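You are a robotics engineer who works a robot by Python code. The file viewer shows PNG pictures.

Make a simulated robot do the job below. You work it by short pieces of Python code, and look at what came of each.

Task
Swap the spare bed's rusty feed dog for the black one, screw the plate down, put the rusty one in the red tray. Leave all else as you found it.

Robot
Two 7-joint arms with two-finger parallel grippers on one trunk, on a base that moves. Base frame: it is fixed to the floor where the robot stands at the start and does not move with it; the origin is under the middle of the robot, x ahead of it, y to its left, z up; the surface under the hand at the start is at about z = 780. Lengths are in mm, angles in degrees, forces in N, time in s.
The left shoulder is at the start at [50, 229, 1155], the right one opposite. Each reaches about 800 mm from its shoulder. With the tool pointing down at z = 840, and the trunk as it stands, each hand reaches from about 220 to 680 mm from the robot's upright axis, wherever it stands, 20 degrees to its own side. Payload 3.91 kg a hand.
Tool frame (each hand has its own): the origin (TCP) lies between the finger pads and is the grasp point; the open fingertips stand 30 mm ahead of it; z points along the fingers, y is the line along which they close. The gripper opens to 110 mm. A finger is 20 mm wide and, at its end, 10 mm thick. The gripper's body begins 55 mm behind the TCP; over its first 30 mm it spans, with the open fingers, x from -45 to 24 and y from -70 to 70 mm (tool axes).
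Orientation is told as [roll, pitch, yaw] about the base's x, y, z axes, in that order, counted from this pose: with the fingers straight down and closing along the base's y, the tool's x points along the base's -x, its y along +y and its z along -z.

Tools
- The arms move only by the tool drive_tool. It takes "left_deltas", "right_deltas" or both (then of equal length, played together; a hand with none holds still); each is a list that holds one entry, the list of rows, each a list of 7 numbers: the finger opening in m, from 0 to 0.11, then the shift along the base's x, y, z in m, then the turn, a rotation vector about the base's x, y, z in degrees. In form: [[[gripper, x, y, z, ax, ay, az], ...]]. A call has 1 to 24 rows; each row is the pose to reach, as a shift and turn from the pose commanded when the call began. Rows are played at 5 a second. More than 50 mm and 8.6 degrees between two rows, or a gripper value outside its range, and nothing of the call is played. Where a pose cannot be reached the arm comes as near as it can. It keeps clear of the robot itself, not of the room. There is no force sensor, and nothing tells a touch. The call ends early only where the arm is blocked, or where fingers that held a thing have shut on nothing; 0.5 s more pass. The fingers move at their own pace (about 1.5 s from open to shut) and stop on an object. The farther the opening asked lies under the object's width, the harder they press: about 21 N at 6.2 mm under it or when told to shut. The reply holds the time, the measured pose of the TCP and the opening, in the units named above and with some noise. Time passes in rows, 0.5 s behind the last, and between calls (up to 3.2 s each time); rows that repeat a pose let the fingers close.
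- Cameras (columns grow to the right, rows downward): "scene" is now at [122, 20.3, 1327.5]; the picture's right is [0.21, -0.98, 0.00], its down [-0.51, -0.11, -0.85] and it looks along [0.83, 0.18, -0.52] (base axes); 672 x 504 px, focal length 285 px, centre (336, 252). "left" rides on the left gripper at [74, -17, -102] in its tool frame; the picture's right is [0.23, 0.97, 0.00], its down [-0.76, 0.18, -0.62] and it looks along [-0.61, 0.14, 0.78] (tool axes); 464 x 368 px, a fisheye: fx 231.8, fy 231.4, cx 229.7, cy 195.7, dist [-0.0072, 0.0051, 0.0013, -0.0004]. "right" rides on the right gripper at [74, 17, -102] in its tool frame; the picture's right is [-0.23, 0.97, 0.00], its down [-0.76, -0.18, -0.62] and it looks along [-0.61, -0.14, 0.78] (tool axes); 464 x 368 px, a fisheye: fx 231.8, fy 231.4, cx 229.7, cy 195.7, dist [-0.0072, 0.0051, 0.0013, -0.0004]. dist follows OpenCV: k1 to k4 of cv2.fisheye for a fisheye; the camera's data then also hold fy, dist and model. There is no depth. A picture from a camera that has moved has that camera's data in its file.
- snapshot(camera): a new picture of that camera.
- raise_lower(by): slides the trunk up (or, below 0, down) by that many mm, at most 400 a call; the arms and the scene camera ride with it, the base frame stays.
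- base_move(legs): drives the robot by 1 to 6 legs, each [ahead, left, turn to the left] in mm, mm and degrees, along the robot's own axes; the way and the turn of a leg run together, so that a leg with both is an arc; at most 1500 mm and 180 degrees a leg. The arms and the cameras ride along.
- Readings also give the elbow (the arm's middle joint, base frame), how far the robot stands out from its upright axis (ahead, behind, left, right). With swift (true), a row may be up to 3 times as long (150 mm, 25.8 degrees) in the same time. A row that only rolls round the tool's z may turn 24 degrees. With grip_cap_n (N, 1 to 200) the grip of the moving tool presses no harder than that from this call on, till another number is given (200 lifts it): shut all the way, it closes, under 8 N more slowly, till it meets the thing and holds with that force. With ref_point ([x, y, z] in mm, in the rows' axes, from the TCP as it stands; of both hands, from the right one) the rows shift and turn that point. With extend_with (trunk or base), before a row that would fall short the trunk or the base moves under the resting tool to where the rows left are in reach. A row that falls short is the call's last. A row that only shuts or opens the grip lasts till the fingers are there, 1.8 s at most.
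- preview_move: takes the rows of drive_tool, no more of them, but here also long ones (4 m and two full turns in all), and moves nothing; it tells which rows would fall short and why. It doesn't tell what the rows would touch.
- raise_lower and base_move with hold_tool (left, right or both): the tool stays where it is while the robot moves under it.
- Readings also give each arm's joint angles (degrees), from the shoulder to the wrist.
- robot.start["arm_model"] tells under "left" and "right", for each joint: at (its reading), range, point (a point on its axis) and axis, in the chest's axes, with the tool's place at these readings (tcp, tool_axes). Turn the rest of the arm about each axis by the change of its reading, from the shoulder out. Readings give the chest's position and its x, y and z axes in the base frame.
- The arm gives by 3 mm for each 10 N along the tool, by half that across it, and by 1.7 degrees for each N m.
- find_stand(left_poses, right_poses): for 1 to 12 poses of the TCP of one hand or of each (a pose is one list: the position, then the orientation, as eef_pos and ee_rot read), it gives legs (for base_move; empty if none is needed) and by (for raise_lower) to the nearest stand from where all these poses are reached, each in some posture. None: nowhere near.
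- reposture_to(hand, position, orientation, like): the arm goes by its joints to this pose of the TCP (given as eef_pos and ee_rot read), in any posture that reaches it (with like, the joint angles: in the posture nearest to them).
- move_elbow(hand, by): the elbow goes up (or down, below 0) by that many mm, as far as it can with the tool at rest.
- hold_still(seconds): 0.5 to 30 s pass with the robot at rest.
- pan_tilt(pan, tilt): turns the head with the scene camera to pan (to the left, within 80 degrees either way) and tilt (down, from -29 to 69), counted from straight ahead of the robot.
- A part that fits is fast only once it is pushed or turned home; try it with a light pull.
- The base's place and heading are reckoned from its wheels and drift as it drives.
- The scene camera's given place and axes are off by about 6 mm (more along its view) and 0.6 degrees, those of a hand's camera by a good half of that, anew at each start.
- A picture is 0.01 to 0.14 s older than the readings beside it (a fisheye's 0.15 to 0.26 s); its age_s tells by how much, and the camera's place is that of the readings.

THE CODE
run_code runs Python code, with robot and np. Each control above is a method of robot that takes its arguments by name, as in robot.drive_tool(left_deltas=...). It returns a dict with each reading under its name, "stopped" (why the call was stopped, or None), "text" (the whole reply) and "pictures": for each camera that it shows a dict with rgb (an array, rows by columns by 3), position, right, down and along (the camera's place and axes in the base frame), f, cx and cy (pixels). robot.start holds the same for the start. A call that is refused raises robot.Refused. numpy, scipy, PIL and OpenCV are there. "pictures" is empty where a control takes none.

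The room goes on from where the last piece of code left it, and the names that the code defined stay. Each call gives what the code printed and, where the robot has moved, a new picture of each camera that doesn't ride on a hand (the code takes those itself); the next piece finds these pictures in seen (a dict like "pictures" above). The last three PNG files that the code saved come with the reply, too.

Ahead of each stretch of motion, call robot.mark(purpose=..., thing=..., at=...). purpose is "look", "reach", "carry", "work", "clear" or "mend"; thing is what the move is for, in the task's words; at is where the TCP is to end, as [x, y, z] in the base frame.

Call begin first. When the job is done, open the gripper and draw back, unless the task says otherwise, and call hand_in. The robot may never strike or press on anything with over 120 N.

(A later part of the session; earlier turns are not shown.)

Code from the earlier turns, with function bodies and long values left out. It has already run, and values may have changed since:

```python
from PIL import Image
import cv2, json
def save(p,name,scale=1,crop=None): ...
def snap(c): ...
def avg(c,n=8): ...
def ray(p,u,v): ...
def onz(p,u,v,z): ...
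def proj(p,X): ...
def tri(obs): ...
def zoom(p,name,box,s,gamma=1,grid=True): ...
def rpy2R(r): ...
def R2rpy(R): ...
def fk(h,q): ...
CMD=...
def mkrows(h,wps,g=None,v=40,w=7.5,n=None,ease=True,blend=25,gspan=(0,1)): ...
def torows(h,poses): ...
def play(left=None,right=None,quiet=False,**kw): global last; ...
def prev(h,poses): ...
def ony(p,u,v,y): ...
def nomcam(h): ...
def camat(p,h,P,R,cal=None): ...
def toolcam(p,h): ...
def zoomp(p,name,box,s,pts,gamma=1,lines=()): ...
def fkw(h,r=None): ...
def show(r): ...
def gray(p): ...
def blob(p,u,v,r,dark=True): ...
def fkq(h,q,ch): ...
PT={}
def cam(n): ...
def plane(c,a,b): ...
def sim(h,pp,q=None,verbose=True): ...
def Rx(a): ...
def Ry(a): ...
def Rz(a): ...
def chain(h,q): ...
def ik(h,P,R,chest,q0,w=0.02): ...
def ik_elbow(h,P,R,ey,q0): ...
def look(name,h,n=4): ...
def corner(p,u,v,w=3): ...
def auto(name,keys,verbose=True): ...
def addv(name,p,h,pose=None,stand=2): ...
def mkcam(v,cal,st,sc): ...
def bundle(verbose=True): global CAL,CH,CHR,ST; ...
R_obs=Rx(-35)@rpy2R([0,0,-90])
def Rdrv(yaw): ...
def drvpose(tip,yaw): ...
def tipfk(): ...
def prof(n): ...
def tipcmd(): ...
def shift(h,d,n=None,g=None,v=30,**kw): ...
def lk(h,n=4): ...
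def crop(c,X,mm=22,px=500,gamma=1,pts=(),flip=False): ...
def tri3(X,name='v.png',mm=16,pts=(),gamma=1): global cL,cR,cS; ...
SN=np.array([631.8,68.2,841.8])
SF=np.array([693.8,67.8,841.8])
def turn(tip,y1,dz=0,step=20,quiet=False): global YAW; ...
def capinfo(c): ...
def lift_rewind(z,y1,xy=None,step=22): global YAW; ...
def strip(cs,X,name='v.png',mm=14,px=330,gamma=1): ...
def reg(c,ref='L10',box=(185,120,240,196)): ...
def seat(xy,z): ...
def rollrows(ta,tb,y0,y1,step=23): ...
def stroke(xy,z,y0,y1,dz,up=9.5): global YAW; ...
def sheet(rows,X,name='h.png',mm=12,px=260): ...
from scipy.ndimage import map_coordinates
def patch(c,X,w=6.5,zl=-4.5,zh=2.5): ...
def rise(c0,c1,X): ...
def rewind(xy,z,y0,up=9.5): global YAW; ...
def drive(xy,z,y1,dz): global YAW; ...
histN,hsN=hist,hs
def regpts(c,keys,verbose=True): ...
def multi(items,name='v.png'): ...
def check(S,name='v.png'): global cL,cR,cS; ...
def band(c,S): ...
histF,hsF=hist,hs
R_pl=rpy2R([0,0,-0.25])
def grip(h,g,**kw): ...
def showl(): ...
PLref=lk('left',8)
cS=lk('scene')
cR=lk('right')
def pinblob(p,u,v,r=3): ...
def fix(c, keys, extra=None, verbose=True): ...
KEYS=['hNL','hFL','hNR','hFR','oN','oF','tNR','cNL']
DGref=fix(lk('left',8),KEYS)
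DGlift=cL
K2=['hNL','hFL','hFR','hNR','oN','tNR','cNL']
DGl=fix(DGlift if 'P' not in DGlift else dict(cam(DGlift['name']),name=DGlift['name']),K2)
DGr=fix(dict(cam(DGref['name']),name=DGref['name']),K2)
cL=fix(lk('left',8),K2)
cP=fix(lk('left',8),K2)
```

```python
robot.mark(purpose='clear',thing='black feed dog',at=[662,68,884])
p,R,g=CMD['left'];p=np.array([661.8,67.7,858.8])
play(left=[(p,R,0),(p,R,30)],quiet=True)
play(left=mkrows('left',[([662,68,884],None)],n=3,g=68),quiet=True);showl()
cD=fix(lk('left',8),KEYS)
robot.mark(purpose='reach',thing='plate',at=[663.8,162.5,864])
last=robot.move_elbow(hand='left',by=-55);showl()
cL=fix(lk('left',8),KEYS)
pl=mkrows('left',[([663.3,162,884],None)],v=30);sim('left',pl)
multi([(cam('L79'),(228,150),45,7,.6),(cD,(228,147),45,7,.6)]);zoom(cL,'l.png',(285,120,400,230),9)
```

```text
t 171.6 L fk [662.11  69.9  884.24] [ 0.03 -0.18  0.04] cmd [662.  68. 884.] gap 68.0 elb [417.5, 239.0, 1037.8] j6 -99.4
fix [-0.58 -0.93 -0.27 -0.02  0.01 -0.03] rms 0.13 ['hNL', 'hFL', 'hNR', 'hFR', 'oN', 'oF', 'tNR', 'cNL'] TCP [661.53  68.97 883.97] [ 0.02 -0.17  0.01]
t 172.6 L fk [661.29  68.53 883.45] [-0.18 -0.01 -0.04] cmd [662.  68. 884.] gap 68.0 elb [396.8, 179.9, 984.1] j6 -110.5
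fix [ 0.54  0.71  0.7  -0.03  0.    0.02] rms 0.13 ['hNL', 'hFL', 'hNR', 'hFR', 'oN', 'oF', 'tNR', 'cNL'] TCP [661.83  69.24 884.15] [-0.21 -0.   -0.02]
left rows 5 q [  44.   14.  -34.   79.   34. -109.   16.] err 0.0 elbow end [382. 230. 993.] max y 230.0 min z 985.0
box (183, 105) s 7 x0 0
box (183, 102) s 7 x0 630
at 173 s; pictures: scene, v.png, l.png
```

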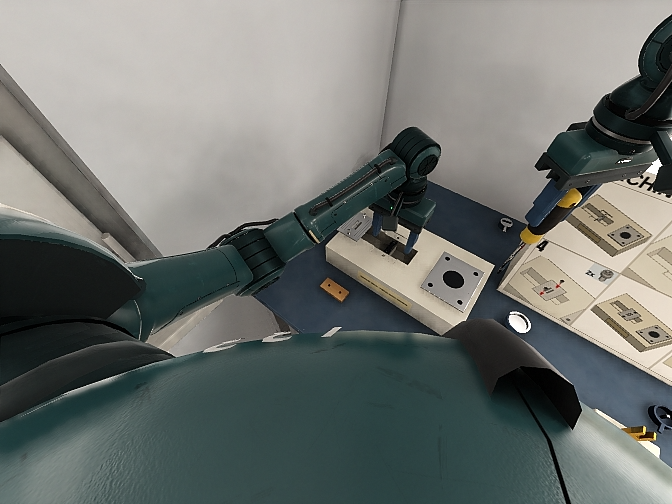

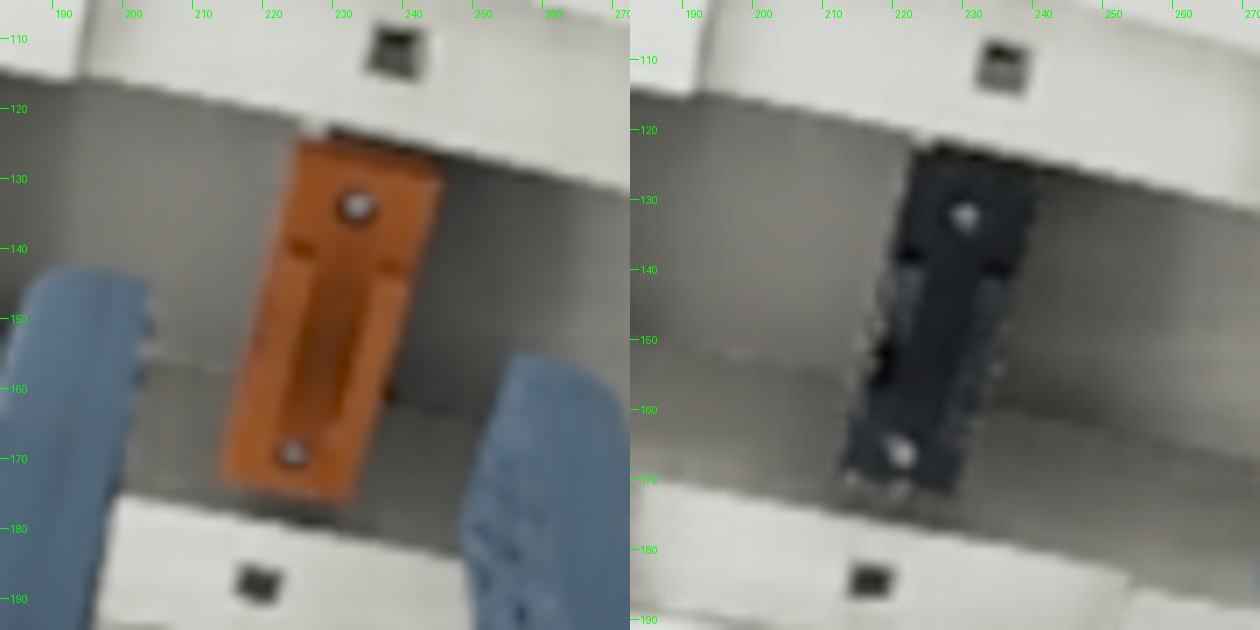

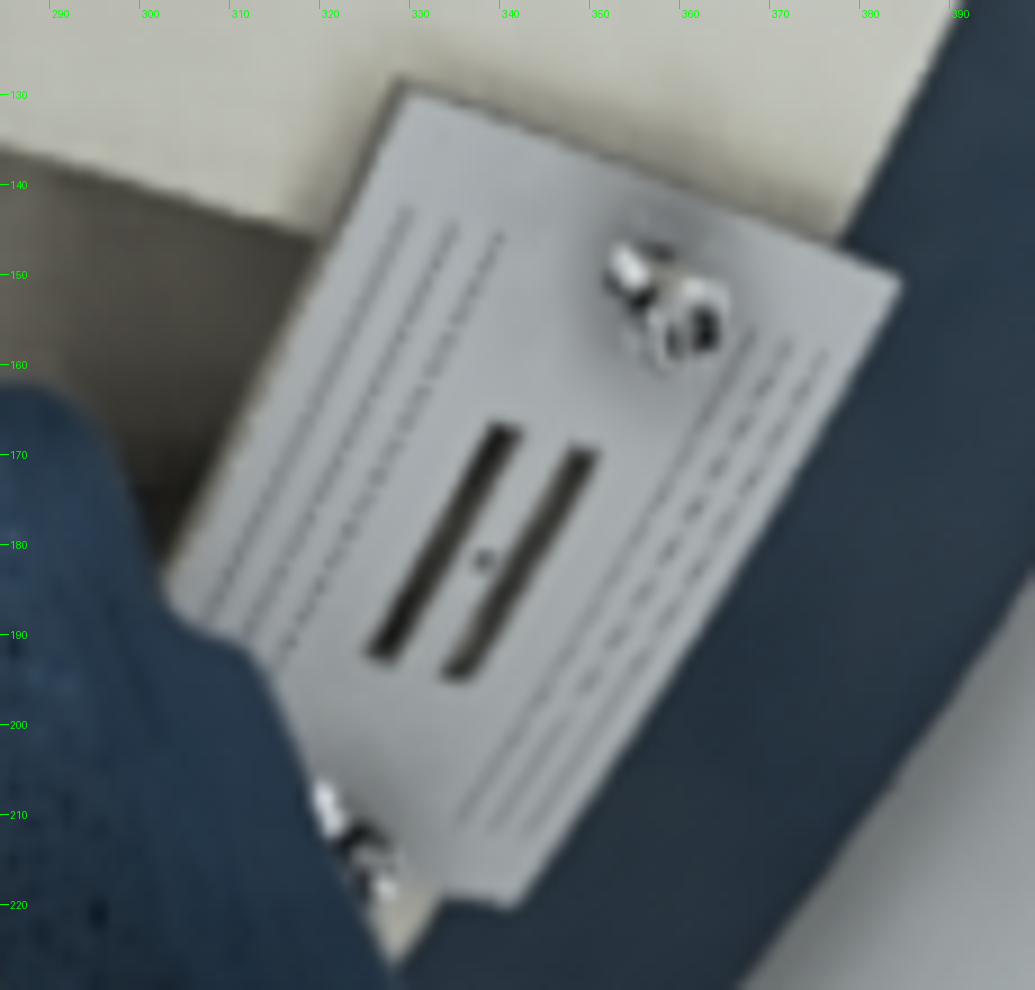

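```python
C=onz(cL,338.4,181.8,842.3);a,b,c=onz(cL,329.5,129.5,842.3),onz(cL,385,150.5,842.3),onz(cL,341.7,220.5,842.3);print(C,a,b,c,np.degrees(np.arctan2(c[1]-b[1],c[0]-b[0])))
PLr=fix(dict(cam(PLref['name']),name=PLref['name']),['hNL','hFL','hFR','tNR','cNL'])
print('needle hole when seated',onz(PLr,*blob(PLr,227.3,169.2,3.5),839.3))
T=np.array([C[0]-0.4,C[1]-0.6,863])
play(left=mkrows('left',[(T+[0,-6,21],R_pl),(T+[0,0,17],None),(T,None)],v=20),quiet=True);showl()
cL=lk('left',8);print(blob(cL,227.3,169.2,4.5),blob(PLr,227.3,169.2,3.5))
multi([(PLr,(230,160),75,4.5),(cL,(230,160),75,4.5)])
```

```text
[663.88 162.86 842.3 ] [624.61 134.15 842.3 ] [624.34 191.02 842.3 ] [703.46 190.67 842.3 ] -0.2530518276858111
fix [ 0.41  0.19 -0.18 -0.02 -0.01 -0.05] rms 0.15 ['hNL', 'hFL', 'hFR', 'tNR', 'cNL'] TCP [663.23  67.78 860.42] [-0.18  0.21 -0.35]
needle hole when seated [663.32  68.   839.3 ]
t 174.6 L fk [663.52 161.8  863.98] [ 0.   -0.15 -0.07] cmd [663.48 162.26 863.  ] gap 68.0 elb [381.0, 227.7, 986.6] j6 -105.9
(232.18387558897325, 169.83461962057288) (227.33834168057874, 169.19610461880913)
box (155, 85) s 4.5 x0 0
box (155, 85) s 4.5 x0 675
at 175 s; pictures: scene, v.png
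```

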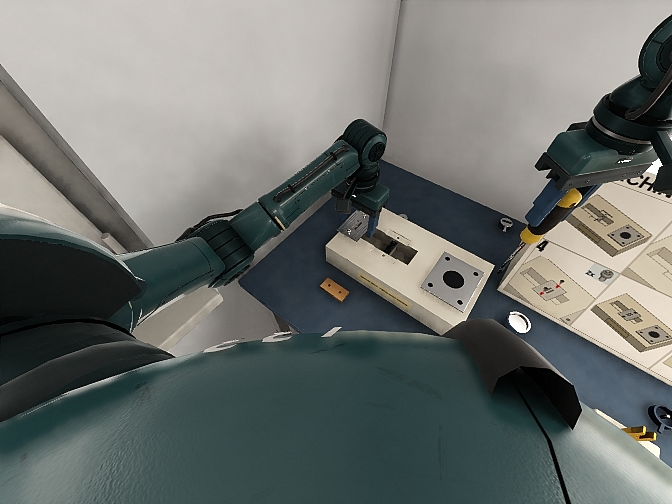

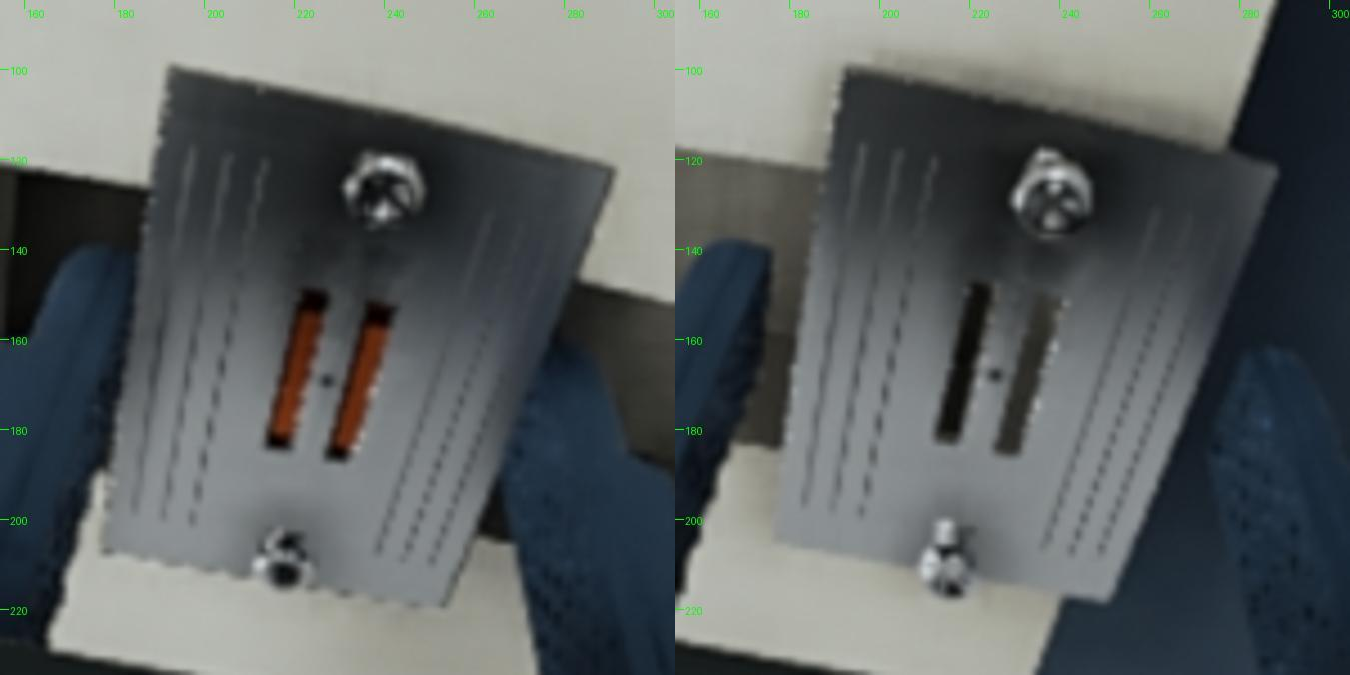

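```python
grip('left',0,quiet=True);showl();cG=lk('left',4)
robot.mark(purpose='carry',thing='plate',at=[663,67.8,860])
p=CMD['left'][0]
play(left=mkrows('left',[(p+[0,0,17],None),(p+[0,-10,21],None),([663,78,884],None),([662.8,67.8,880],None),([662.8,67.8,867],None)],v=17),quiet=True);showl()
K3=['hNL','hFL','hFR','hNR','tNR','cNL']
cL=fix(lk('left',8),K3)
def platefit(c):
    # plate's pose in the hand, relative to the reference grip
    a=gray(PLr)[140:195,205:250].astype(np.float32);W=np.array([[1,0,205],[0,1,140]],np.float32)
    return blob(c,227,168.7,3.2)
print(platefit(cL),platefit(cG),platefit(PLr))
multi([(PLr,(230,160),75,4.5),(cL,(230,160),75,4.5)])
```

```text
t 175.6 L fk [663.97 162.23 864.38] [ 0.04 -0.16 -0.01] cmd [663.48 162.26 863.  ] gap 55.1 elb [381.0, 227.7, 986.6] j6 -105.9
t 177.7 L fk [661.78  68.59 868.67] [ 0.01 -0.06 -0.  ] cmd [662.8  67.8 867. ] gap 55.1 elb [392.8, 179.8, 981.0] j6 -108.4
fix [ 0.7  -0.42  2.86 -0.02 -0.   -0.01] rms 0.18 ['hNL', 'hFL', 'hFR', 'hNR', 'tNR'] TCP [662.49  68.17 871.53] [-0.01 -0.06 -0.01]
(227.497574688568, 168.16260610737515) (227.5437606308953, 168.13406525436835) (227.32272069464545, 169.19425952725518)
box (155, 85) s 4.5 x0 0
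box (155, 85) s 4.5 x0 675
at 178 s; pictures: scene, v.png
```

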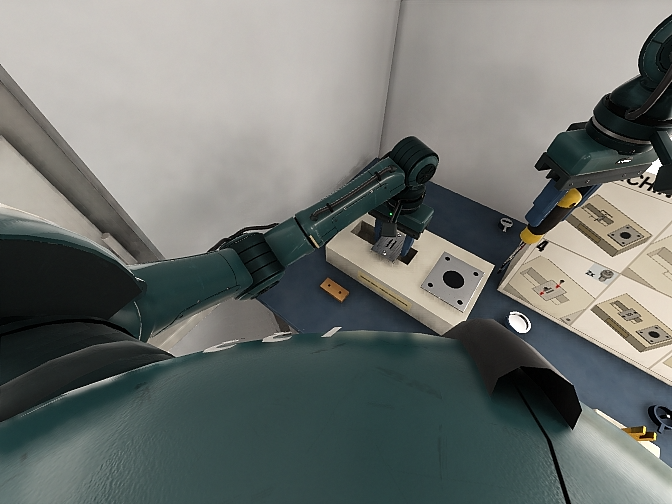

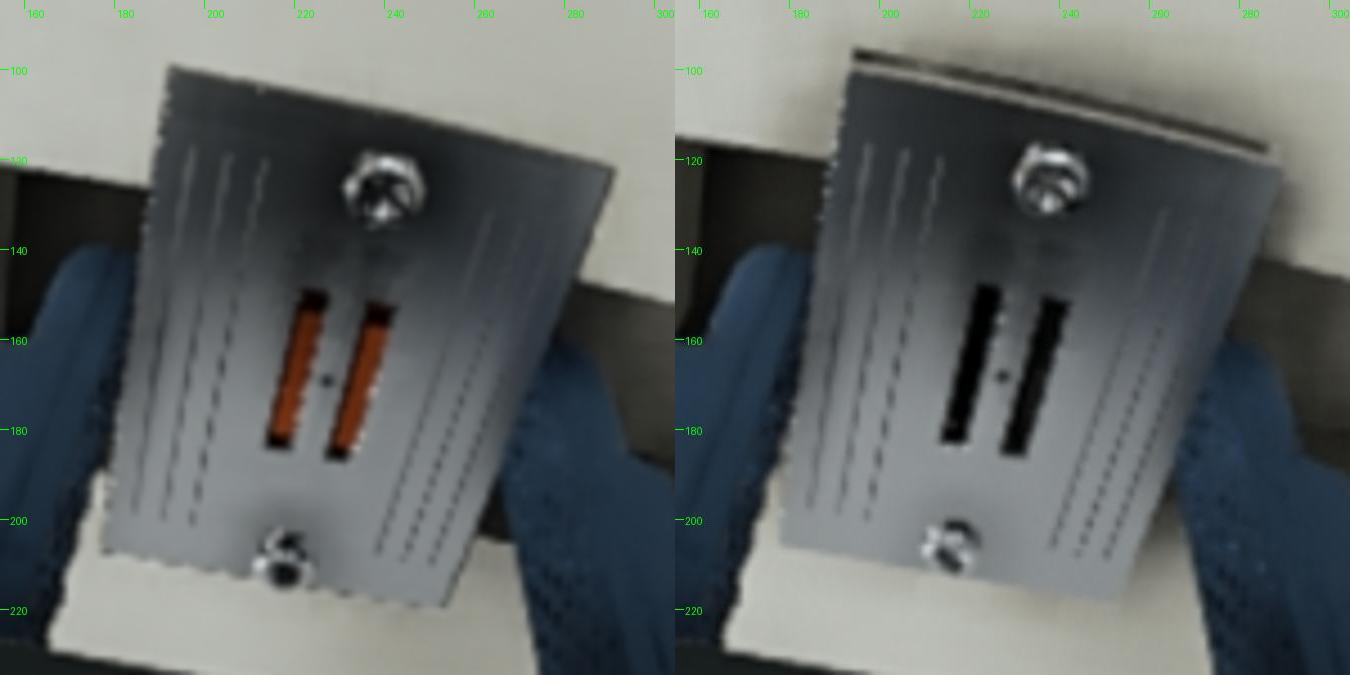

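```python
cL=fix(lk('left',8),K3)
def plate_now(c):
    tc=toolcam(c,'left');X=onz(tc,*blob(c,227.4,168.3,3.2),22.0);return c['P']+c['R']@X
print(plate_now(cL),'target',(PT['oN']+PT['oF'])/2,np.mean([PT[k] for k in('pNL','pNR','pFL','pFR')],0))
print(snap('left')['age_s'])
```

```text
fix [ 0.7  -0.42  2.85 -0.02 -0.   -0.01] rms 0.18 ['hNL', 'hFL', 'hFR', 'hNR', 'tNR'] TCP [662.49  68.17 871.53] [-0.01 -0.06 -0.01]
[662.43  68.5  849.53] target [662.72  67.95 836.27] [662.73  67.89 839.31]
0.18
at 178 s; pictures: none, as the robot has not moved
```

```python
Rp=rpy2R([0,0,-0.45]);p=np.array([663.1,67.2,866.3])
play(left=[(p,Rp,0)],quiet=True);showl();cL=fix(lk('left',8),K3);print(plate_now(cL))
```

```text
t 178.3 L fk [662.43  67.35 867.05] [-0.03 -0.14 -0.48] cmd [663.1  67.2 866.3] gap 55.1 elb [393.9, 178.6, 978.8] j6 -108.0
fix [-0.03  0.63 -0.18  0.03  0.02  0.27] rms 0.18 ['hNL', 'hFL', 'hFR', 'tNR', 'cNL'] TCP [662.4   67.97 866.87] [-0.   -0.12 -0.21]
[662.36  68.34 844.87]
at 178 s; pictures: scene
```

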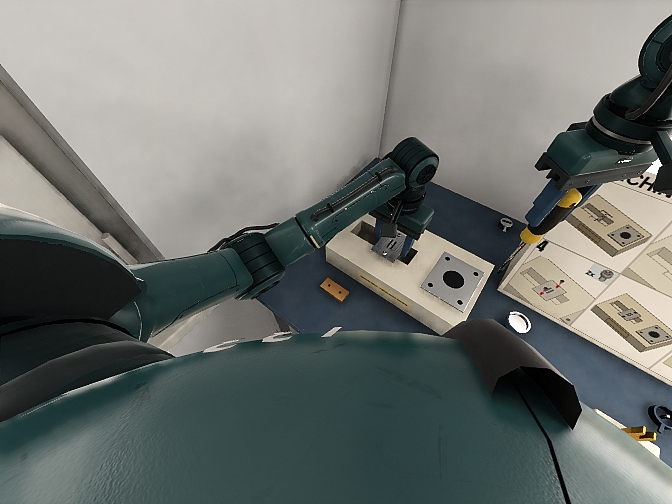

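```python
robot.mark(purpose='work',thing='plate',at=[663.5,67.2,859.5])
play(left=[(np.array([663.5,67.2,z]),Rp,0) for z in(865.3,864,862.5,861,859.7,859.3)],quiet=True);showl();cL=fix(lk('left',8),K3);print(plate_now(cL))
multi([(PLr,(230,160),75,4.5),(cL,(230,160),75,4.5)])
```

```text
t 179.8 L fk [663.26  67.93 863.86] [-0.32 -0.07 -0.55] cmd [663.5  67.2 859.3] gap 55.1 elb [393.1, 179.5, 979.4] j6 -107.4
fix [-0.3  -0.04  0.38  0.02  0.01 -0.04] rms 0.09 ['hNL', 'hFL', 'hFR', 'tNR', 'cNL'] TCP [662.97  67.9  864.24] [-0.3  -0.05 -0.6 ]
[662.87  68.09 842.24]
box (155, 85) s 4.5 x0 0
box (155, 85) s 4.5 x0 675
at 180 s; pictures: scene, v.png
```

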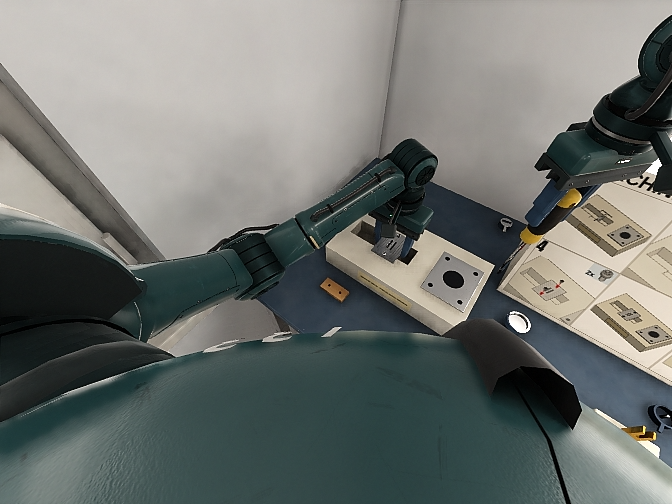

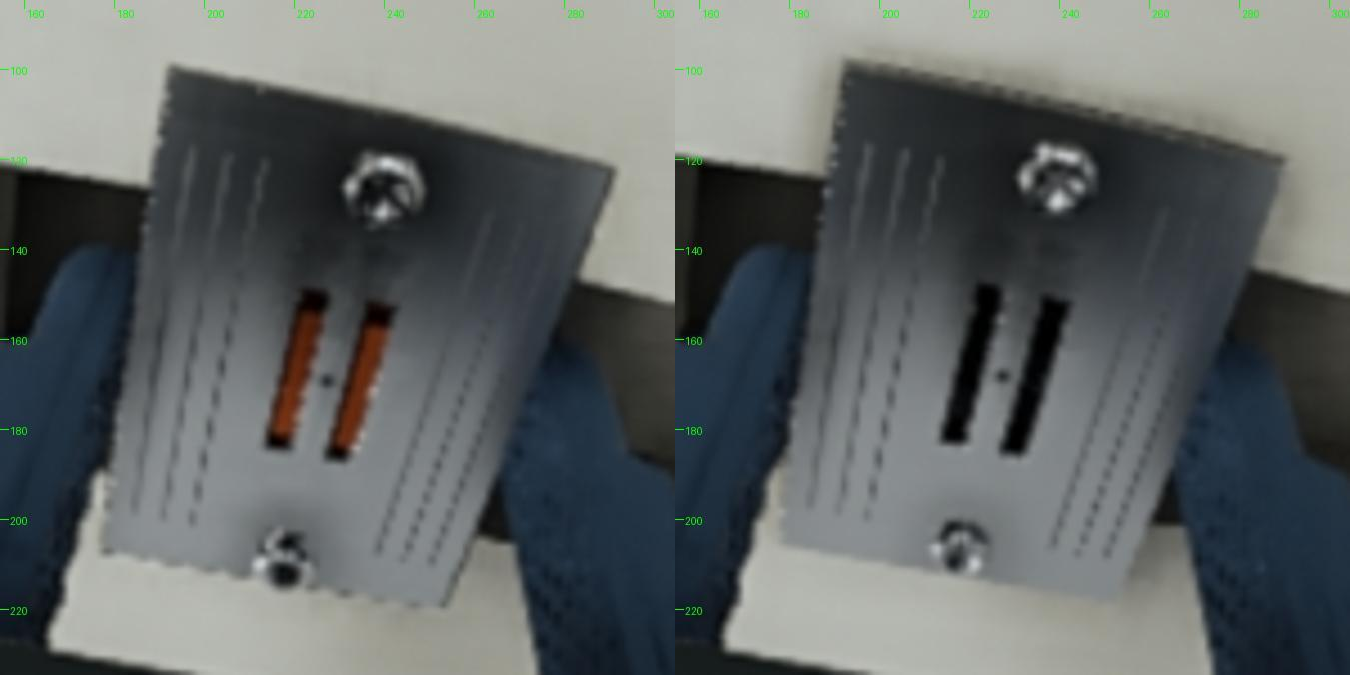

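```python
def ortho(c,z,x0=618,x1=708,y0=34,y1=102,s=8):
    xs=np.arange(x1,x0,-1/s);ys=np.arange(y1,y0,-1/s);Y,X=np.meshgrid(ys,xs)
    uv=proj(c,np.stack([X,Y,np.full_like(X,z)],-1)).astype(np.float32)
    return np.clip(cv2.remap(np.asarray(c['rgb'],np.float32),uv[...,0],uv[...,1],cv2.INTER_CUBIC),0,255)
def edge(c,z,axis,pos,span,w=2.0):
    t=np.arange(pos-w,pos+w,.05);o=np.linspace(*span,30);T,O=np.meshgrid(t,o)
    X=np.stack([T,O,np.full_like(T,z)] if axis=='x' else [O,T,np.full_like(T,z)],-1);uv=proj(c,X)
    g=map_coordinates(gray(c),[uv[...,1],uv[...,0]],order=3).mean(0);d=np.abs(np.gradient(g));return round(float(t[np.argmax(d)]),2)
cE=fix(dict(cam(cD['name']),name=cD['name']),['hNL','hFL','hFR','tNR','cNL'])
for n,c,z in (('now',cL,842.3),('ref',PLr,839.3)):
    print(n,'near',edge(c,z,'x',623.7,(45,90)),'far',edge(c,z,'x',702,(42,60)),'right',edge(c,z,'y',40,(642,650)),'left',edge(c,z,'y',96,(626,638)),edge(c,z,'y',96,(690,700)),'slots',[edge(c,z,'y',y,(656,670),1.3) for y in(61.5,65.5,70.5,74.5)])
print('dog',edge(cE,835,'y',61,(644,651)),edge(cE,835,'y',75,(644,651)),edge(cE,835,'y',61,(677,681)),edge(cE,835,'y',75,(677,681)))
ims=[]
for c,z in((cE,839.3),(cL,842.3),(PLr,839.3)):
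    o=(255*(ortho(c,z,s=6.5)/255)**.6).astype(np.uint8).copy()
    for k in('pNL','pNR','pFL','pFR'): cv2.circle(o,(int(round((102-PT[k][1])*6.5)),int(round((708-PT[k][0])*6.5))),1,(255,0,255),-1)
    ims.append(o)
Image.fromarray(np.hstack(ims)).save('v.png')
```

```text
fix [-0.56 -1.02 -0.27 -0.    0.   -0.04] rms 0.12 ['hNL', 'hFL', 'hFR', 'tNR', 'cNL'] TCP [661.55  68.88 883.97] [ 0.03 -0.17  0.  ]
now near 622.1 far 701.55 right 39.75 left 96.45 95.6 slots [61.5, 65.2, 70.55, 74.3]
ref near 623.3 far 702.6 right 39.5 left 96.9 96.95 slots [61.25, 65.25, 70.35, 74.3]
dog 61.45 74.9 61.5 74.8
at 180 s; pictures: v.png
```

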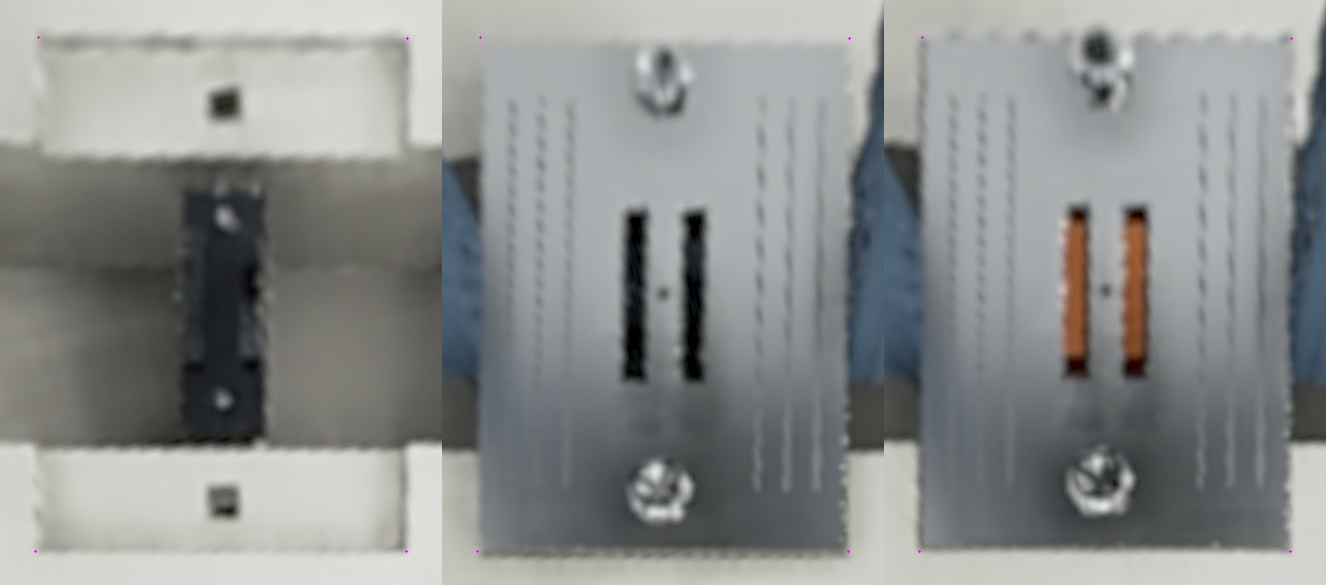

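```python
Rp=rpy2R([0,0,-0.05])
play(left=[(np.array([663.5,67.2,863.8]),CMD['left'][1],0),(np.array([663.9,67.2,863.8]),Rp,0),(np.array([663.9,67.2,862.5]),Rp,0),(np.array([663.9,67.2,861]),Rp,0),(np.array([663.9,67.2,860.3]),Rp,0)],quiet=True);showl();cL=fix(lk('left',8),K3);print(plate_now(cL))
multi([(PLr,(230,160),75,4.5),(cL,(230,160),75,4.5)])
```

```text
t 180.9 L fk [663.3   67.14 861.08] [ 0.17  0.18 -0.14] cmd [663.9  67.2 860.3] gap 55.1 elb [396.4, 177.6, 980.4] j6 -107.3
fix [ 0.46  0.83  0.81 -0.02 -0.   -0.  ] rms 0.15 ['hNL', 'hFL', 'hFR', 'tNR', 'cNL'] TCP [663.75  67.97 861.89] [ 0.15  0.18 -0.15]
[663.55  68.34 839.9 ]
box (155, 85) s 4.5 x0 0
box (155, 85) s 4.5 x0 675
at 181 s; pictures: scene, v.png
```

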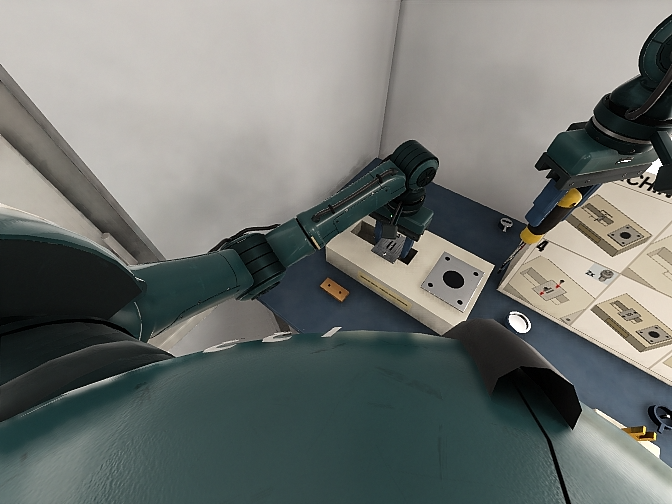

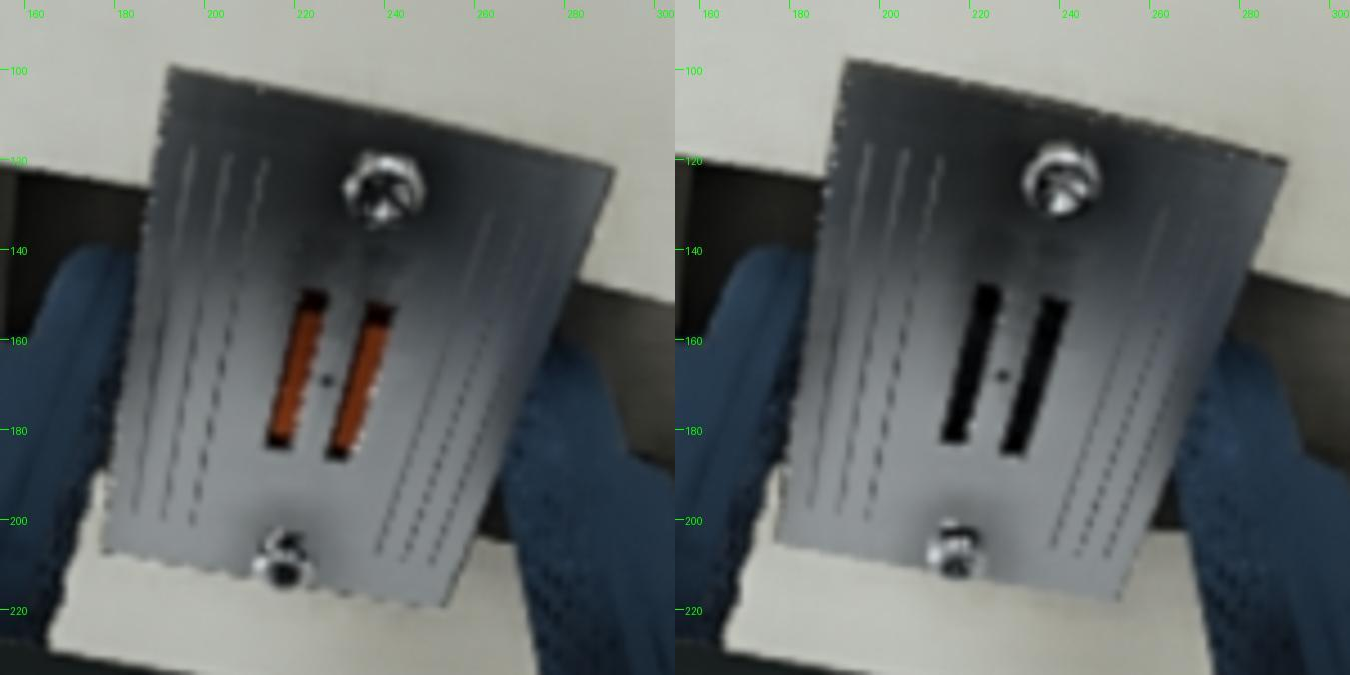

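```python
play(left=[(np.array([663.7,67.2,858.5]),Rp,0),(np.array([663.7,67.2,857.3]),Rp,0)],quiet=True);showl();cL=fix(lk('left',8),K3);print(plate_now(cL))
multi([(PLr,(230,160),75,4.5),(cL,(230,160),75,4.5)])
multi([(PLr,(239,125),14,11),(cL,(239,124),14,11),(PLr,(217,208),14,11),(cL,(217,207),14,11)],'h.png')
```

```text
t 181.5 L fk [663.64  67.41 861.22] [ 0.03 -0.08 -0.1 ] cmd [663.7  67.2 857.3] gap 55.1 elb [391.6, 177.1, 981.3] j6 -107.1
fix [-0.06  0.63  0.17  0.01  0.01 -0.02] rms 0.18 ['hNL', 'hFL', 'hFR', 'tNR', 'cNL'] TCP [663.58  68.04 861.38] [ 0.04 -0.07 -0.12]
[663.49  68.43 839.38]
box (155, 85) s 4.5 x0 0
box (155, 85) s 4.5 x0 675
box (225, 111) s 11 x0 0
box (225, 110) s 11 x0 308
box (203, 194) s 11 x0 616
box (203, 193) s 11 x0 924
at 182 s; pictures: scene, v.png, h.png
```

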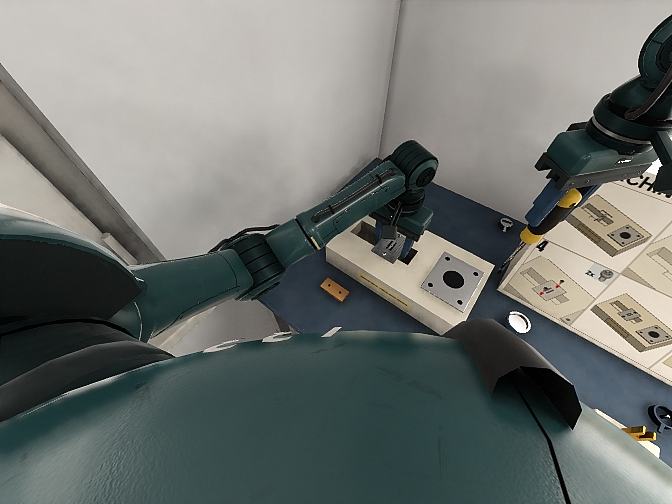

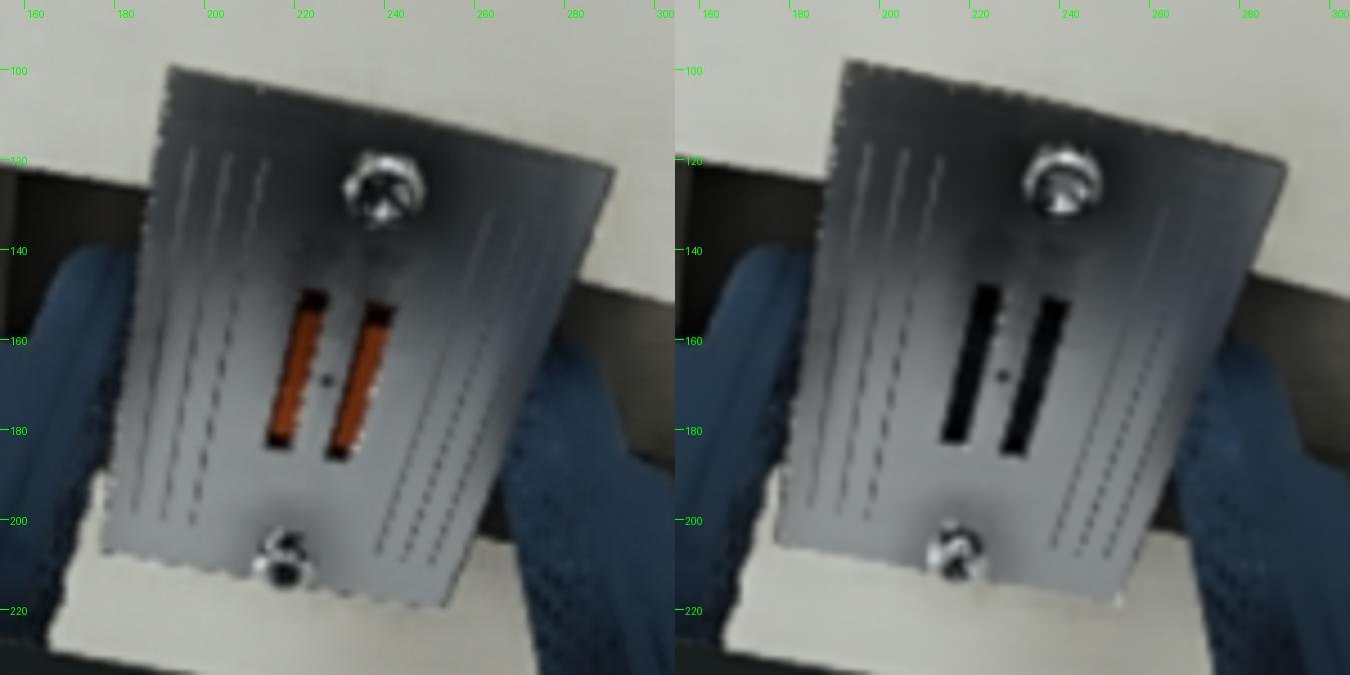

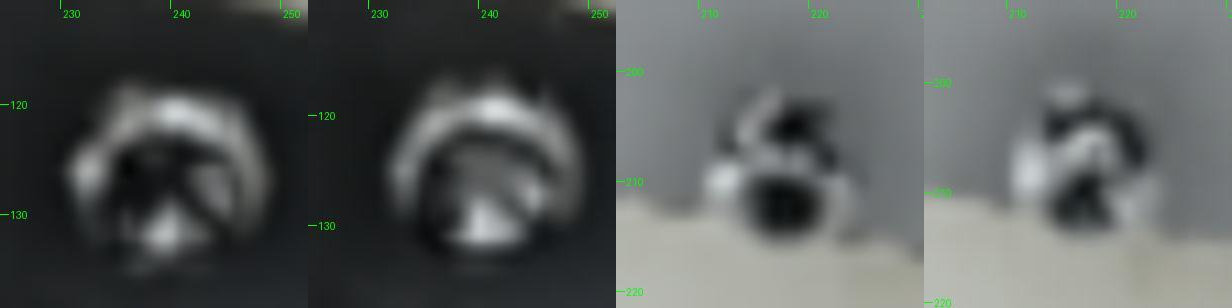

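```python
robot.mark(purpose='clear',thing='plate',at=[667.3,133,877])
p=np.array([663.7,67.3,860.3])
play(left=[(p,Rp,0),(p,Rp,70)],quiet=True)
pl=mkrows('left',[([663.5,68,887],None),([666,105,893],Rx(-20)@rpy2R([0,0,-60])),([667.3,133,877],Rz(.07)@R_obs)],g=100,gspan=(.15,1))
sim('left',pl);print([g for p,r,g in pl][:5],[round(p[2]) for p,r,g in pl][:5])
t0=tipcmd();t1=np.array([631.7,67.5,862]);t2=np.array([631.7,67.5,850.5])
pr=[tuple(CMD['right'])]*(len(pl)-4)+[drvpose(t0+(t1-t0)*s,50+15*s) for s in prof(8)]+[drvpose(t1+(t2-t1)*f,65) for f in(.7,1)]
pl2=pl+[pl[-1]]*(len(pr)-len(pl));print(len(pr))
r=robot.preview_move(left_deltas=torows('left',pl2[-24:]),right_deltas=torows('right',pr[-24:]));print(r['text'])
```

```text
left rows 16 q [ 43.  19. -31.  69.  70. -96. -80.] err 0.0 elbow end [369. 255. 996.] max y 255.0 min z 984.0
[70, 70, 100, 100, 100] [879, 888, 888, 889, 890]
22
every row is in reach
at 182 s; pictures: scene
```

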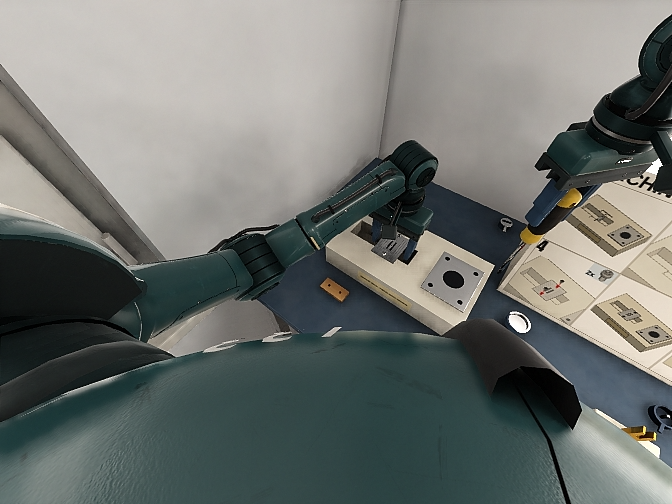

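```python
pl=[(np.array([663.6,67.5,870]),Rp,70)]+pl
play(left=pl,quiet=True);showl();print(last['stands out'])
cL=lk('left',8);OBS=cL['name']
cL=fix(cL,['tNL','tFL','tNR','tFR','cNL'])
sheet([[cam('L10'),histN[-1],cL]],SN+[0,0,2],'h.png',12,330);sheet([[cam('L10'),histF[-1],cL]],SF+[0,0,2],'v.png',12,330)
zoom(cL,'l.png',(155,135,275,205),10)
```

```text
t 186.0 L fk [666.53 132.5  877.37] [ -0.09 -35.26 -89.97] cmd [667.3 133.  877. ] gap 100.4 elb [371.5, 260.0, 996.3] j6 -95.3
[598.0, 295.0, 392.0, 457.0]
fix [-0.03  1.04 -0.24 -0.    0.06  0.1 ] rms 0.26 ['tNL', 'tFL', 'tNR', 'tFR', 'cNL'] TCP [666.5  133.55 877.13] [ -0.16 -35.27 -89.83]
at 186 s; pictures: scene, h.png, v.png, l.png
```

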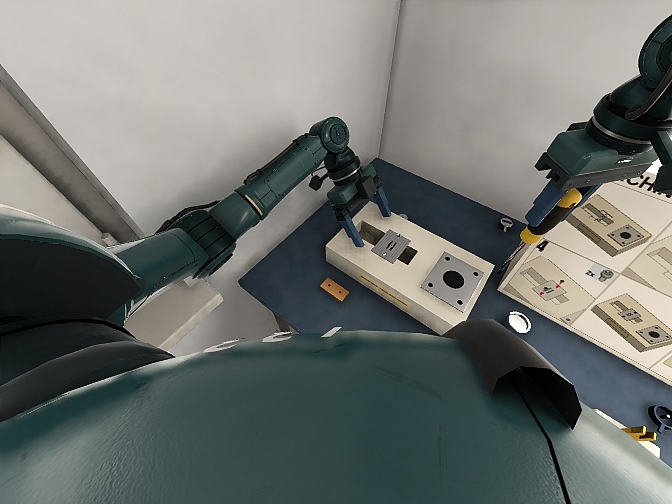

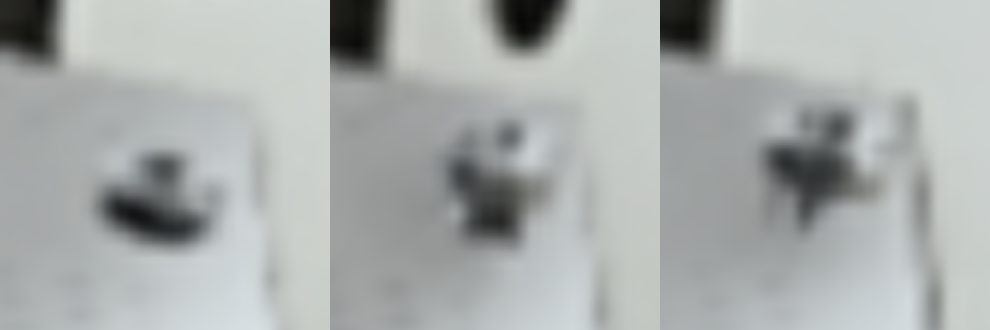

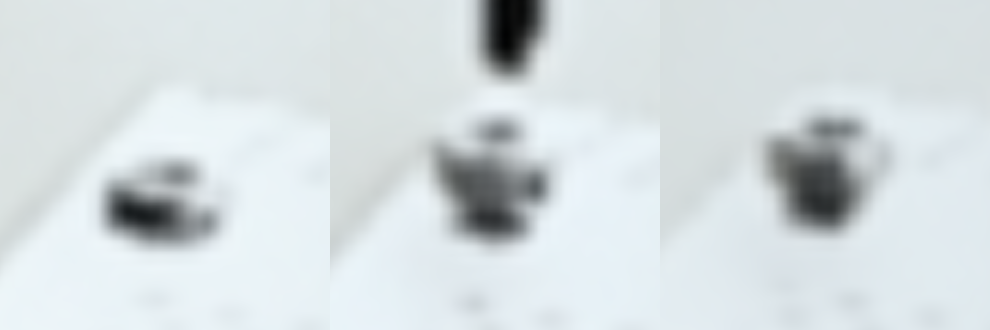

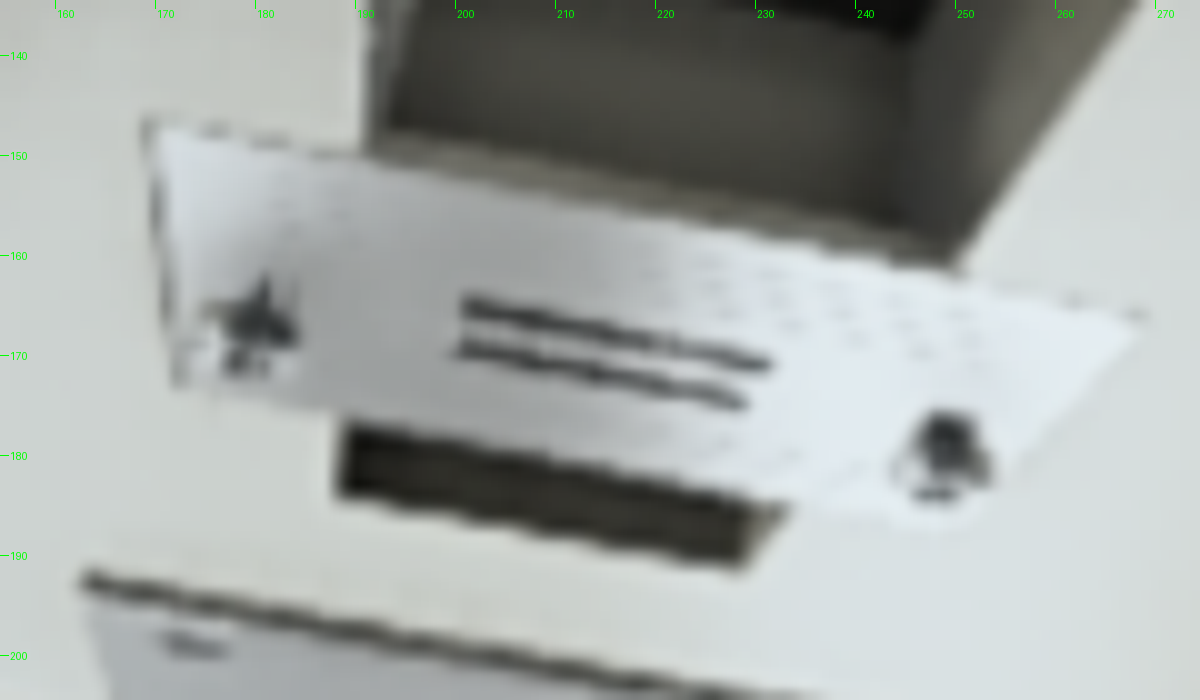

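```python
REFC=cL
def reg(c,box=(187,120,240,196)):
    r=REFC;x0,y0,x1,y1=box
    a=gray(r)[y0:y1,x0:x1].astype(np.float32);b=gray(c).astype(np.float32)
    W=np.array([[1,0,x0],[0,1,y0]],np.float32)
    cc,W=cv2.findTransformECC(a,b,W,cv2.MOTION_TRANSLATION,(3,100,1e-5),None,1)
    d=W[:,2]-[x0,y0];q=dict(r);q['rgb']=c['rgb'];q['cx']=r['cx']+d[0];q['cy']=r['cy']+d[1];q['d']=d;return q
SN=np.array([631.65,68.05,842.35]);SF=np.array([693.7,67.7,842.35]);XYN=[631.85,67.2];XYF=[693.35,67.5]
t0=tipcmd();t1=np.r_[XYN,861];t2=np.r_[XYN,847]
pr=[drvpose(t0+(t1-t0)*s,50+15*s) for s in prof(8)]+[drvpose(t1+(t2-t1)*f,65) for f in(.6,.92,1)]
robot.mark(purpose='reach',thing='near screw of the plate',at=pr[-1][0].tolist())
play(right=pr);YAW=65;print(tipfk(),tipcmd())
def check(S,name='v.png',h=0):
    global cL,cR,cS
    cL=reg(lk('left'));cR=regpts(lk('right'),['tNR','tFR','hNL','wR','hFL'],False);cS=regpts(lk('scene'),['tNR','tFR','hNL','hFL'],False);S=S+[0,0,h]
    multi([(cL,S+[0,0,6],16,14,1,[S],[[S+[0,0,5],S+[0,0,30]]]),(cR,S+[0,0,6],16,14,1,[S],[[S+[0,0,30],S+[0,0,90]]]),(cS,S+[0,0,6],14,16,1,[S],[[S+[0,0,6],S+[0,0,60]]])],name)
check(SN,h=3)
```

```text
t 188.5 stopped: None | chest [198.4, -123.7, 1201.7] [-422.0, 81.0]
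  l cmd [667.3 133.  877. ] [  0.   -35.   -89.93] gap 100.4 | meas-cmd [ 0.1 -1.3  0.1] fk-cmd [-0.82  0.48  1.25] [-0.13  0.06  0.05] 
     q [43.2, 19.5, -31.7, 68.8, 70.3, -95.4, -80.0] elb [368.8, 257.4, 994.8]
  r cmd [ 632.81   68.54 1025.21] [-0.08 -0.28 65.  ] gap 31.8 | meas-cmd [ 0.09 -1.44  0.99] fk-cmd [-1.29 -0.97  1.01] [ 0.39 -0.06 -0.11] 
     q [98.0, 0.2, -98.2, 73.5, -80.2, 83.9, -157.3] elb [596.8, -232.1, 1241.5]
[630.75  67.44 848.01] [631.85  67.2  847.  ]
box (161, 160) s 14 x0 0
box (212, 86) s 14 x0 448
box (370, 237) s 16 x0 896
at 189 s; pictures: scene, v.png
```

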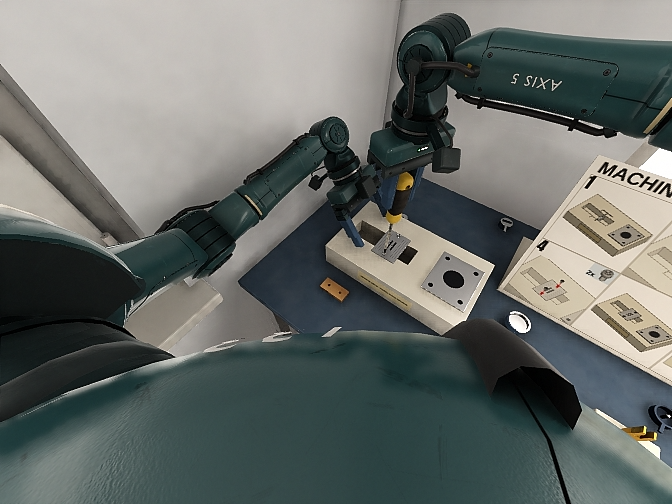

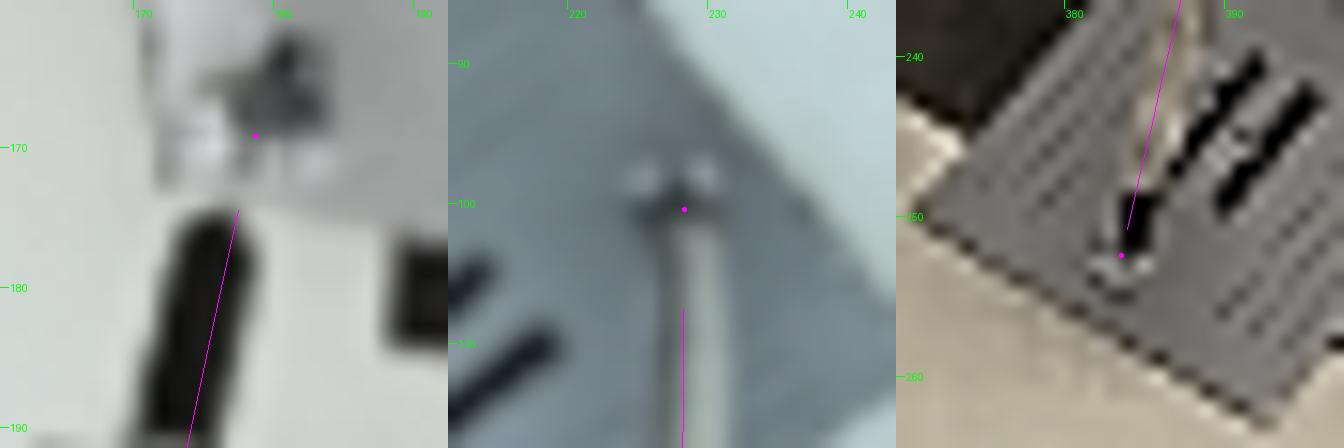

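```python
hist=[cL];hs=[]
robot.mark(purpose='work',thing='near screw of the plate',at=drvpose(np.r_[XYN,837],65)[0].tolist())
seat([632.4,67.8],840.7);check(SN,h=3);print(band(cL,SN))
```

```text
seat tipfk [632.32  68.06 842.74] cmd [632.4  67.8 840.7]
box (161, 160) s 14 x0 0
box (213, 86) s 14 x0 448
box (370, 237) s 16 x0 896
16.1
at 190 s; pictures: scene, v.png
```

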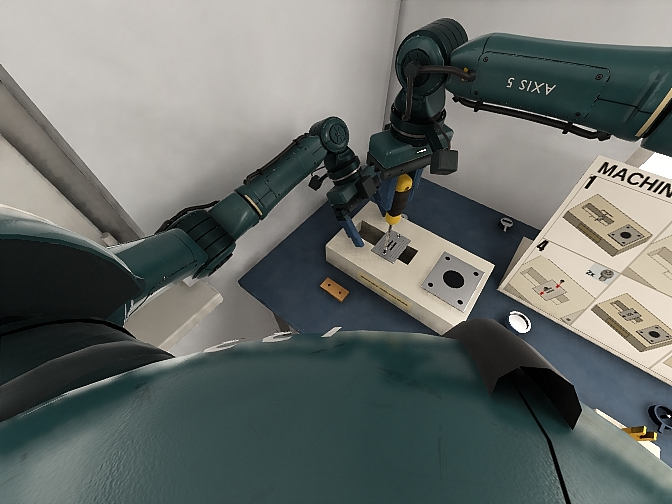

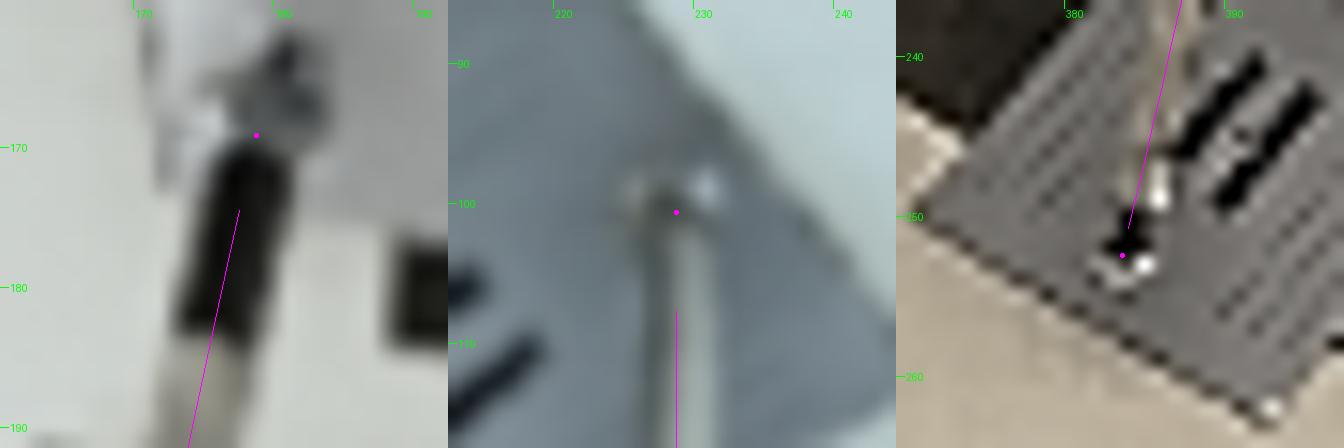

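```python
XYN=[632.1,67.5];z=840.3
turn(np.r_[XYN,z],-245,-.55,21.5);z-=.55;hs.append(reg(lk('left')));NS=1;H=3;print(band(hs[-1],SN))
for i in range(2):
    rewind(XYN,z,27,10.5);hist.append(reg(lk('left')))
    r_=rise(hist[-2],hist[-1],SN+[0,0,H]);H+=r_[2];print(NS,r_,H)
    if r_[0]<.75 or abs(r_[1])>1.3: break
    drive(XYN,z,-245,-.53);z-=.53;hs.append(reg(lk('left')));NS+=1;print(NS,band(hs[-1],SN))
sheet([hist[-5:],hs[-5:]],SN+[0,0,5])
```

```text
t 193.3 yaw -245 tipfk [630.79  68.2  842.68] cmd [632.1   67.5  839.75] roterr [ 0.09  0.17 -0.4 ] gap 31.8 q [114.9, -7.2, -123.9, 72.6, -51.8, 66.1, 144.5]
15.35
1 [ 0.95  0.25 -1.05] 1.9499999999999948
t 200.8 tipfk [631.61  67.45 840.95] cmd [632.1   67.5  839.22] roterr [ 0.02  0.18 -0.28] gap 31.8 j7 145.4 [226.65 204.92 236.12 227.41 129.95 122.38]
2 15.05
2 [ 0.9  -0.25 -0.9 ] 1.0499999999999892
t 208.0 tipfk [632.48  68.17 840.64] cmd [632.1   67.5  838.69] roterr [ 0.14  0.05 -0.34] gap 31.8 j7 146.0 [226.74 204.86 235.5  227.86 129.93 122.38]
3 13.95
at 208 s; pictures: scene, h.png
```

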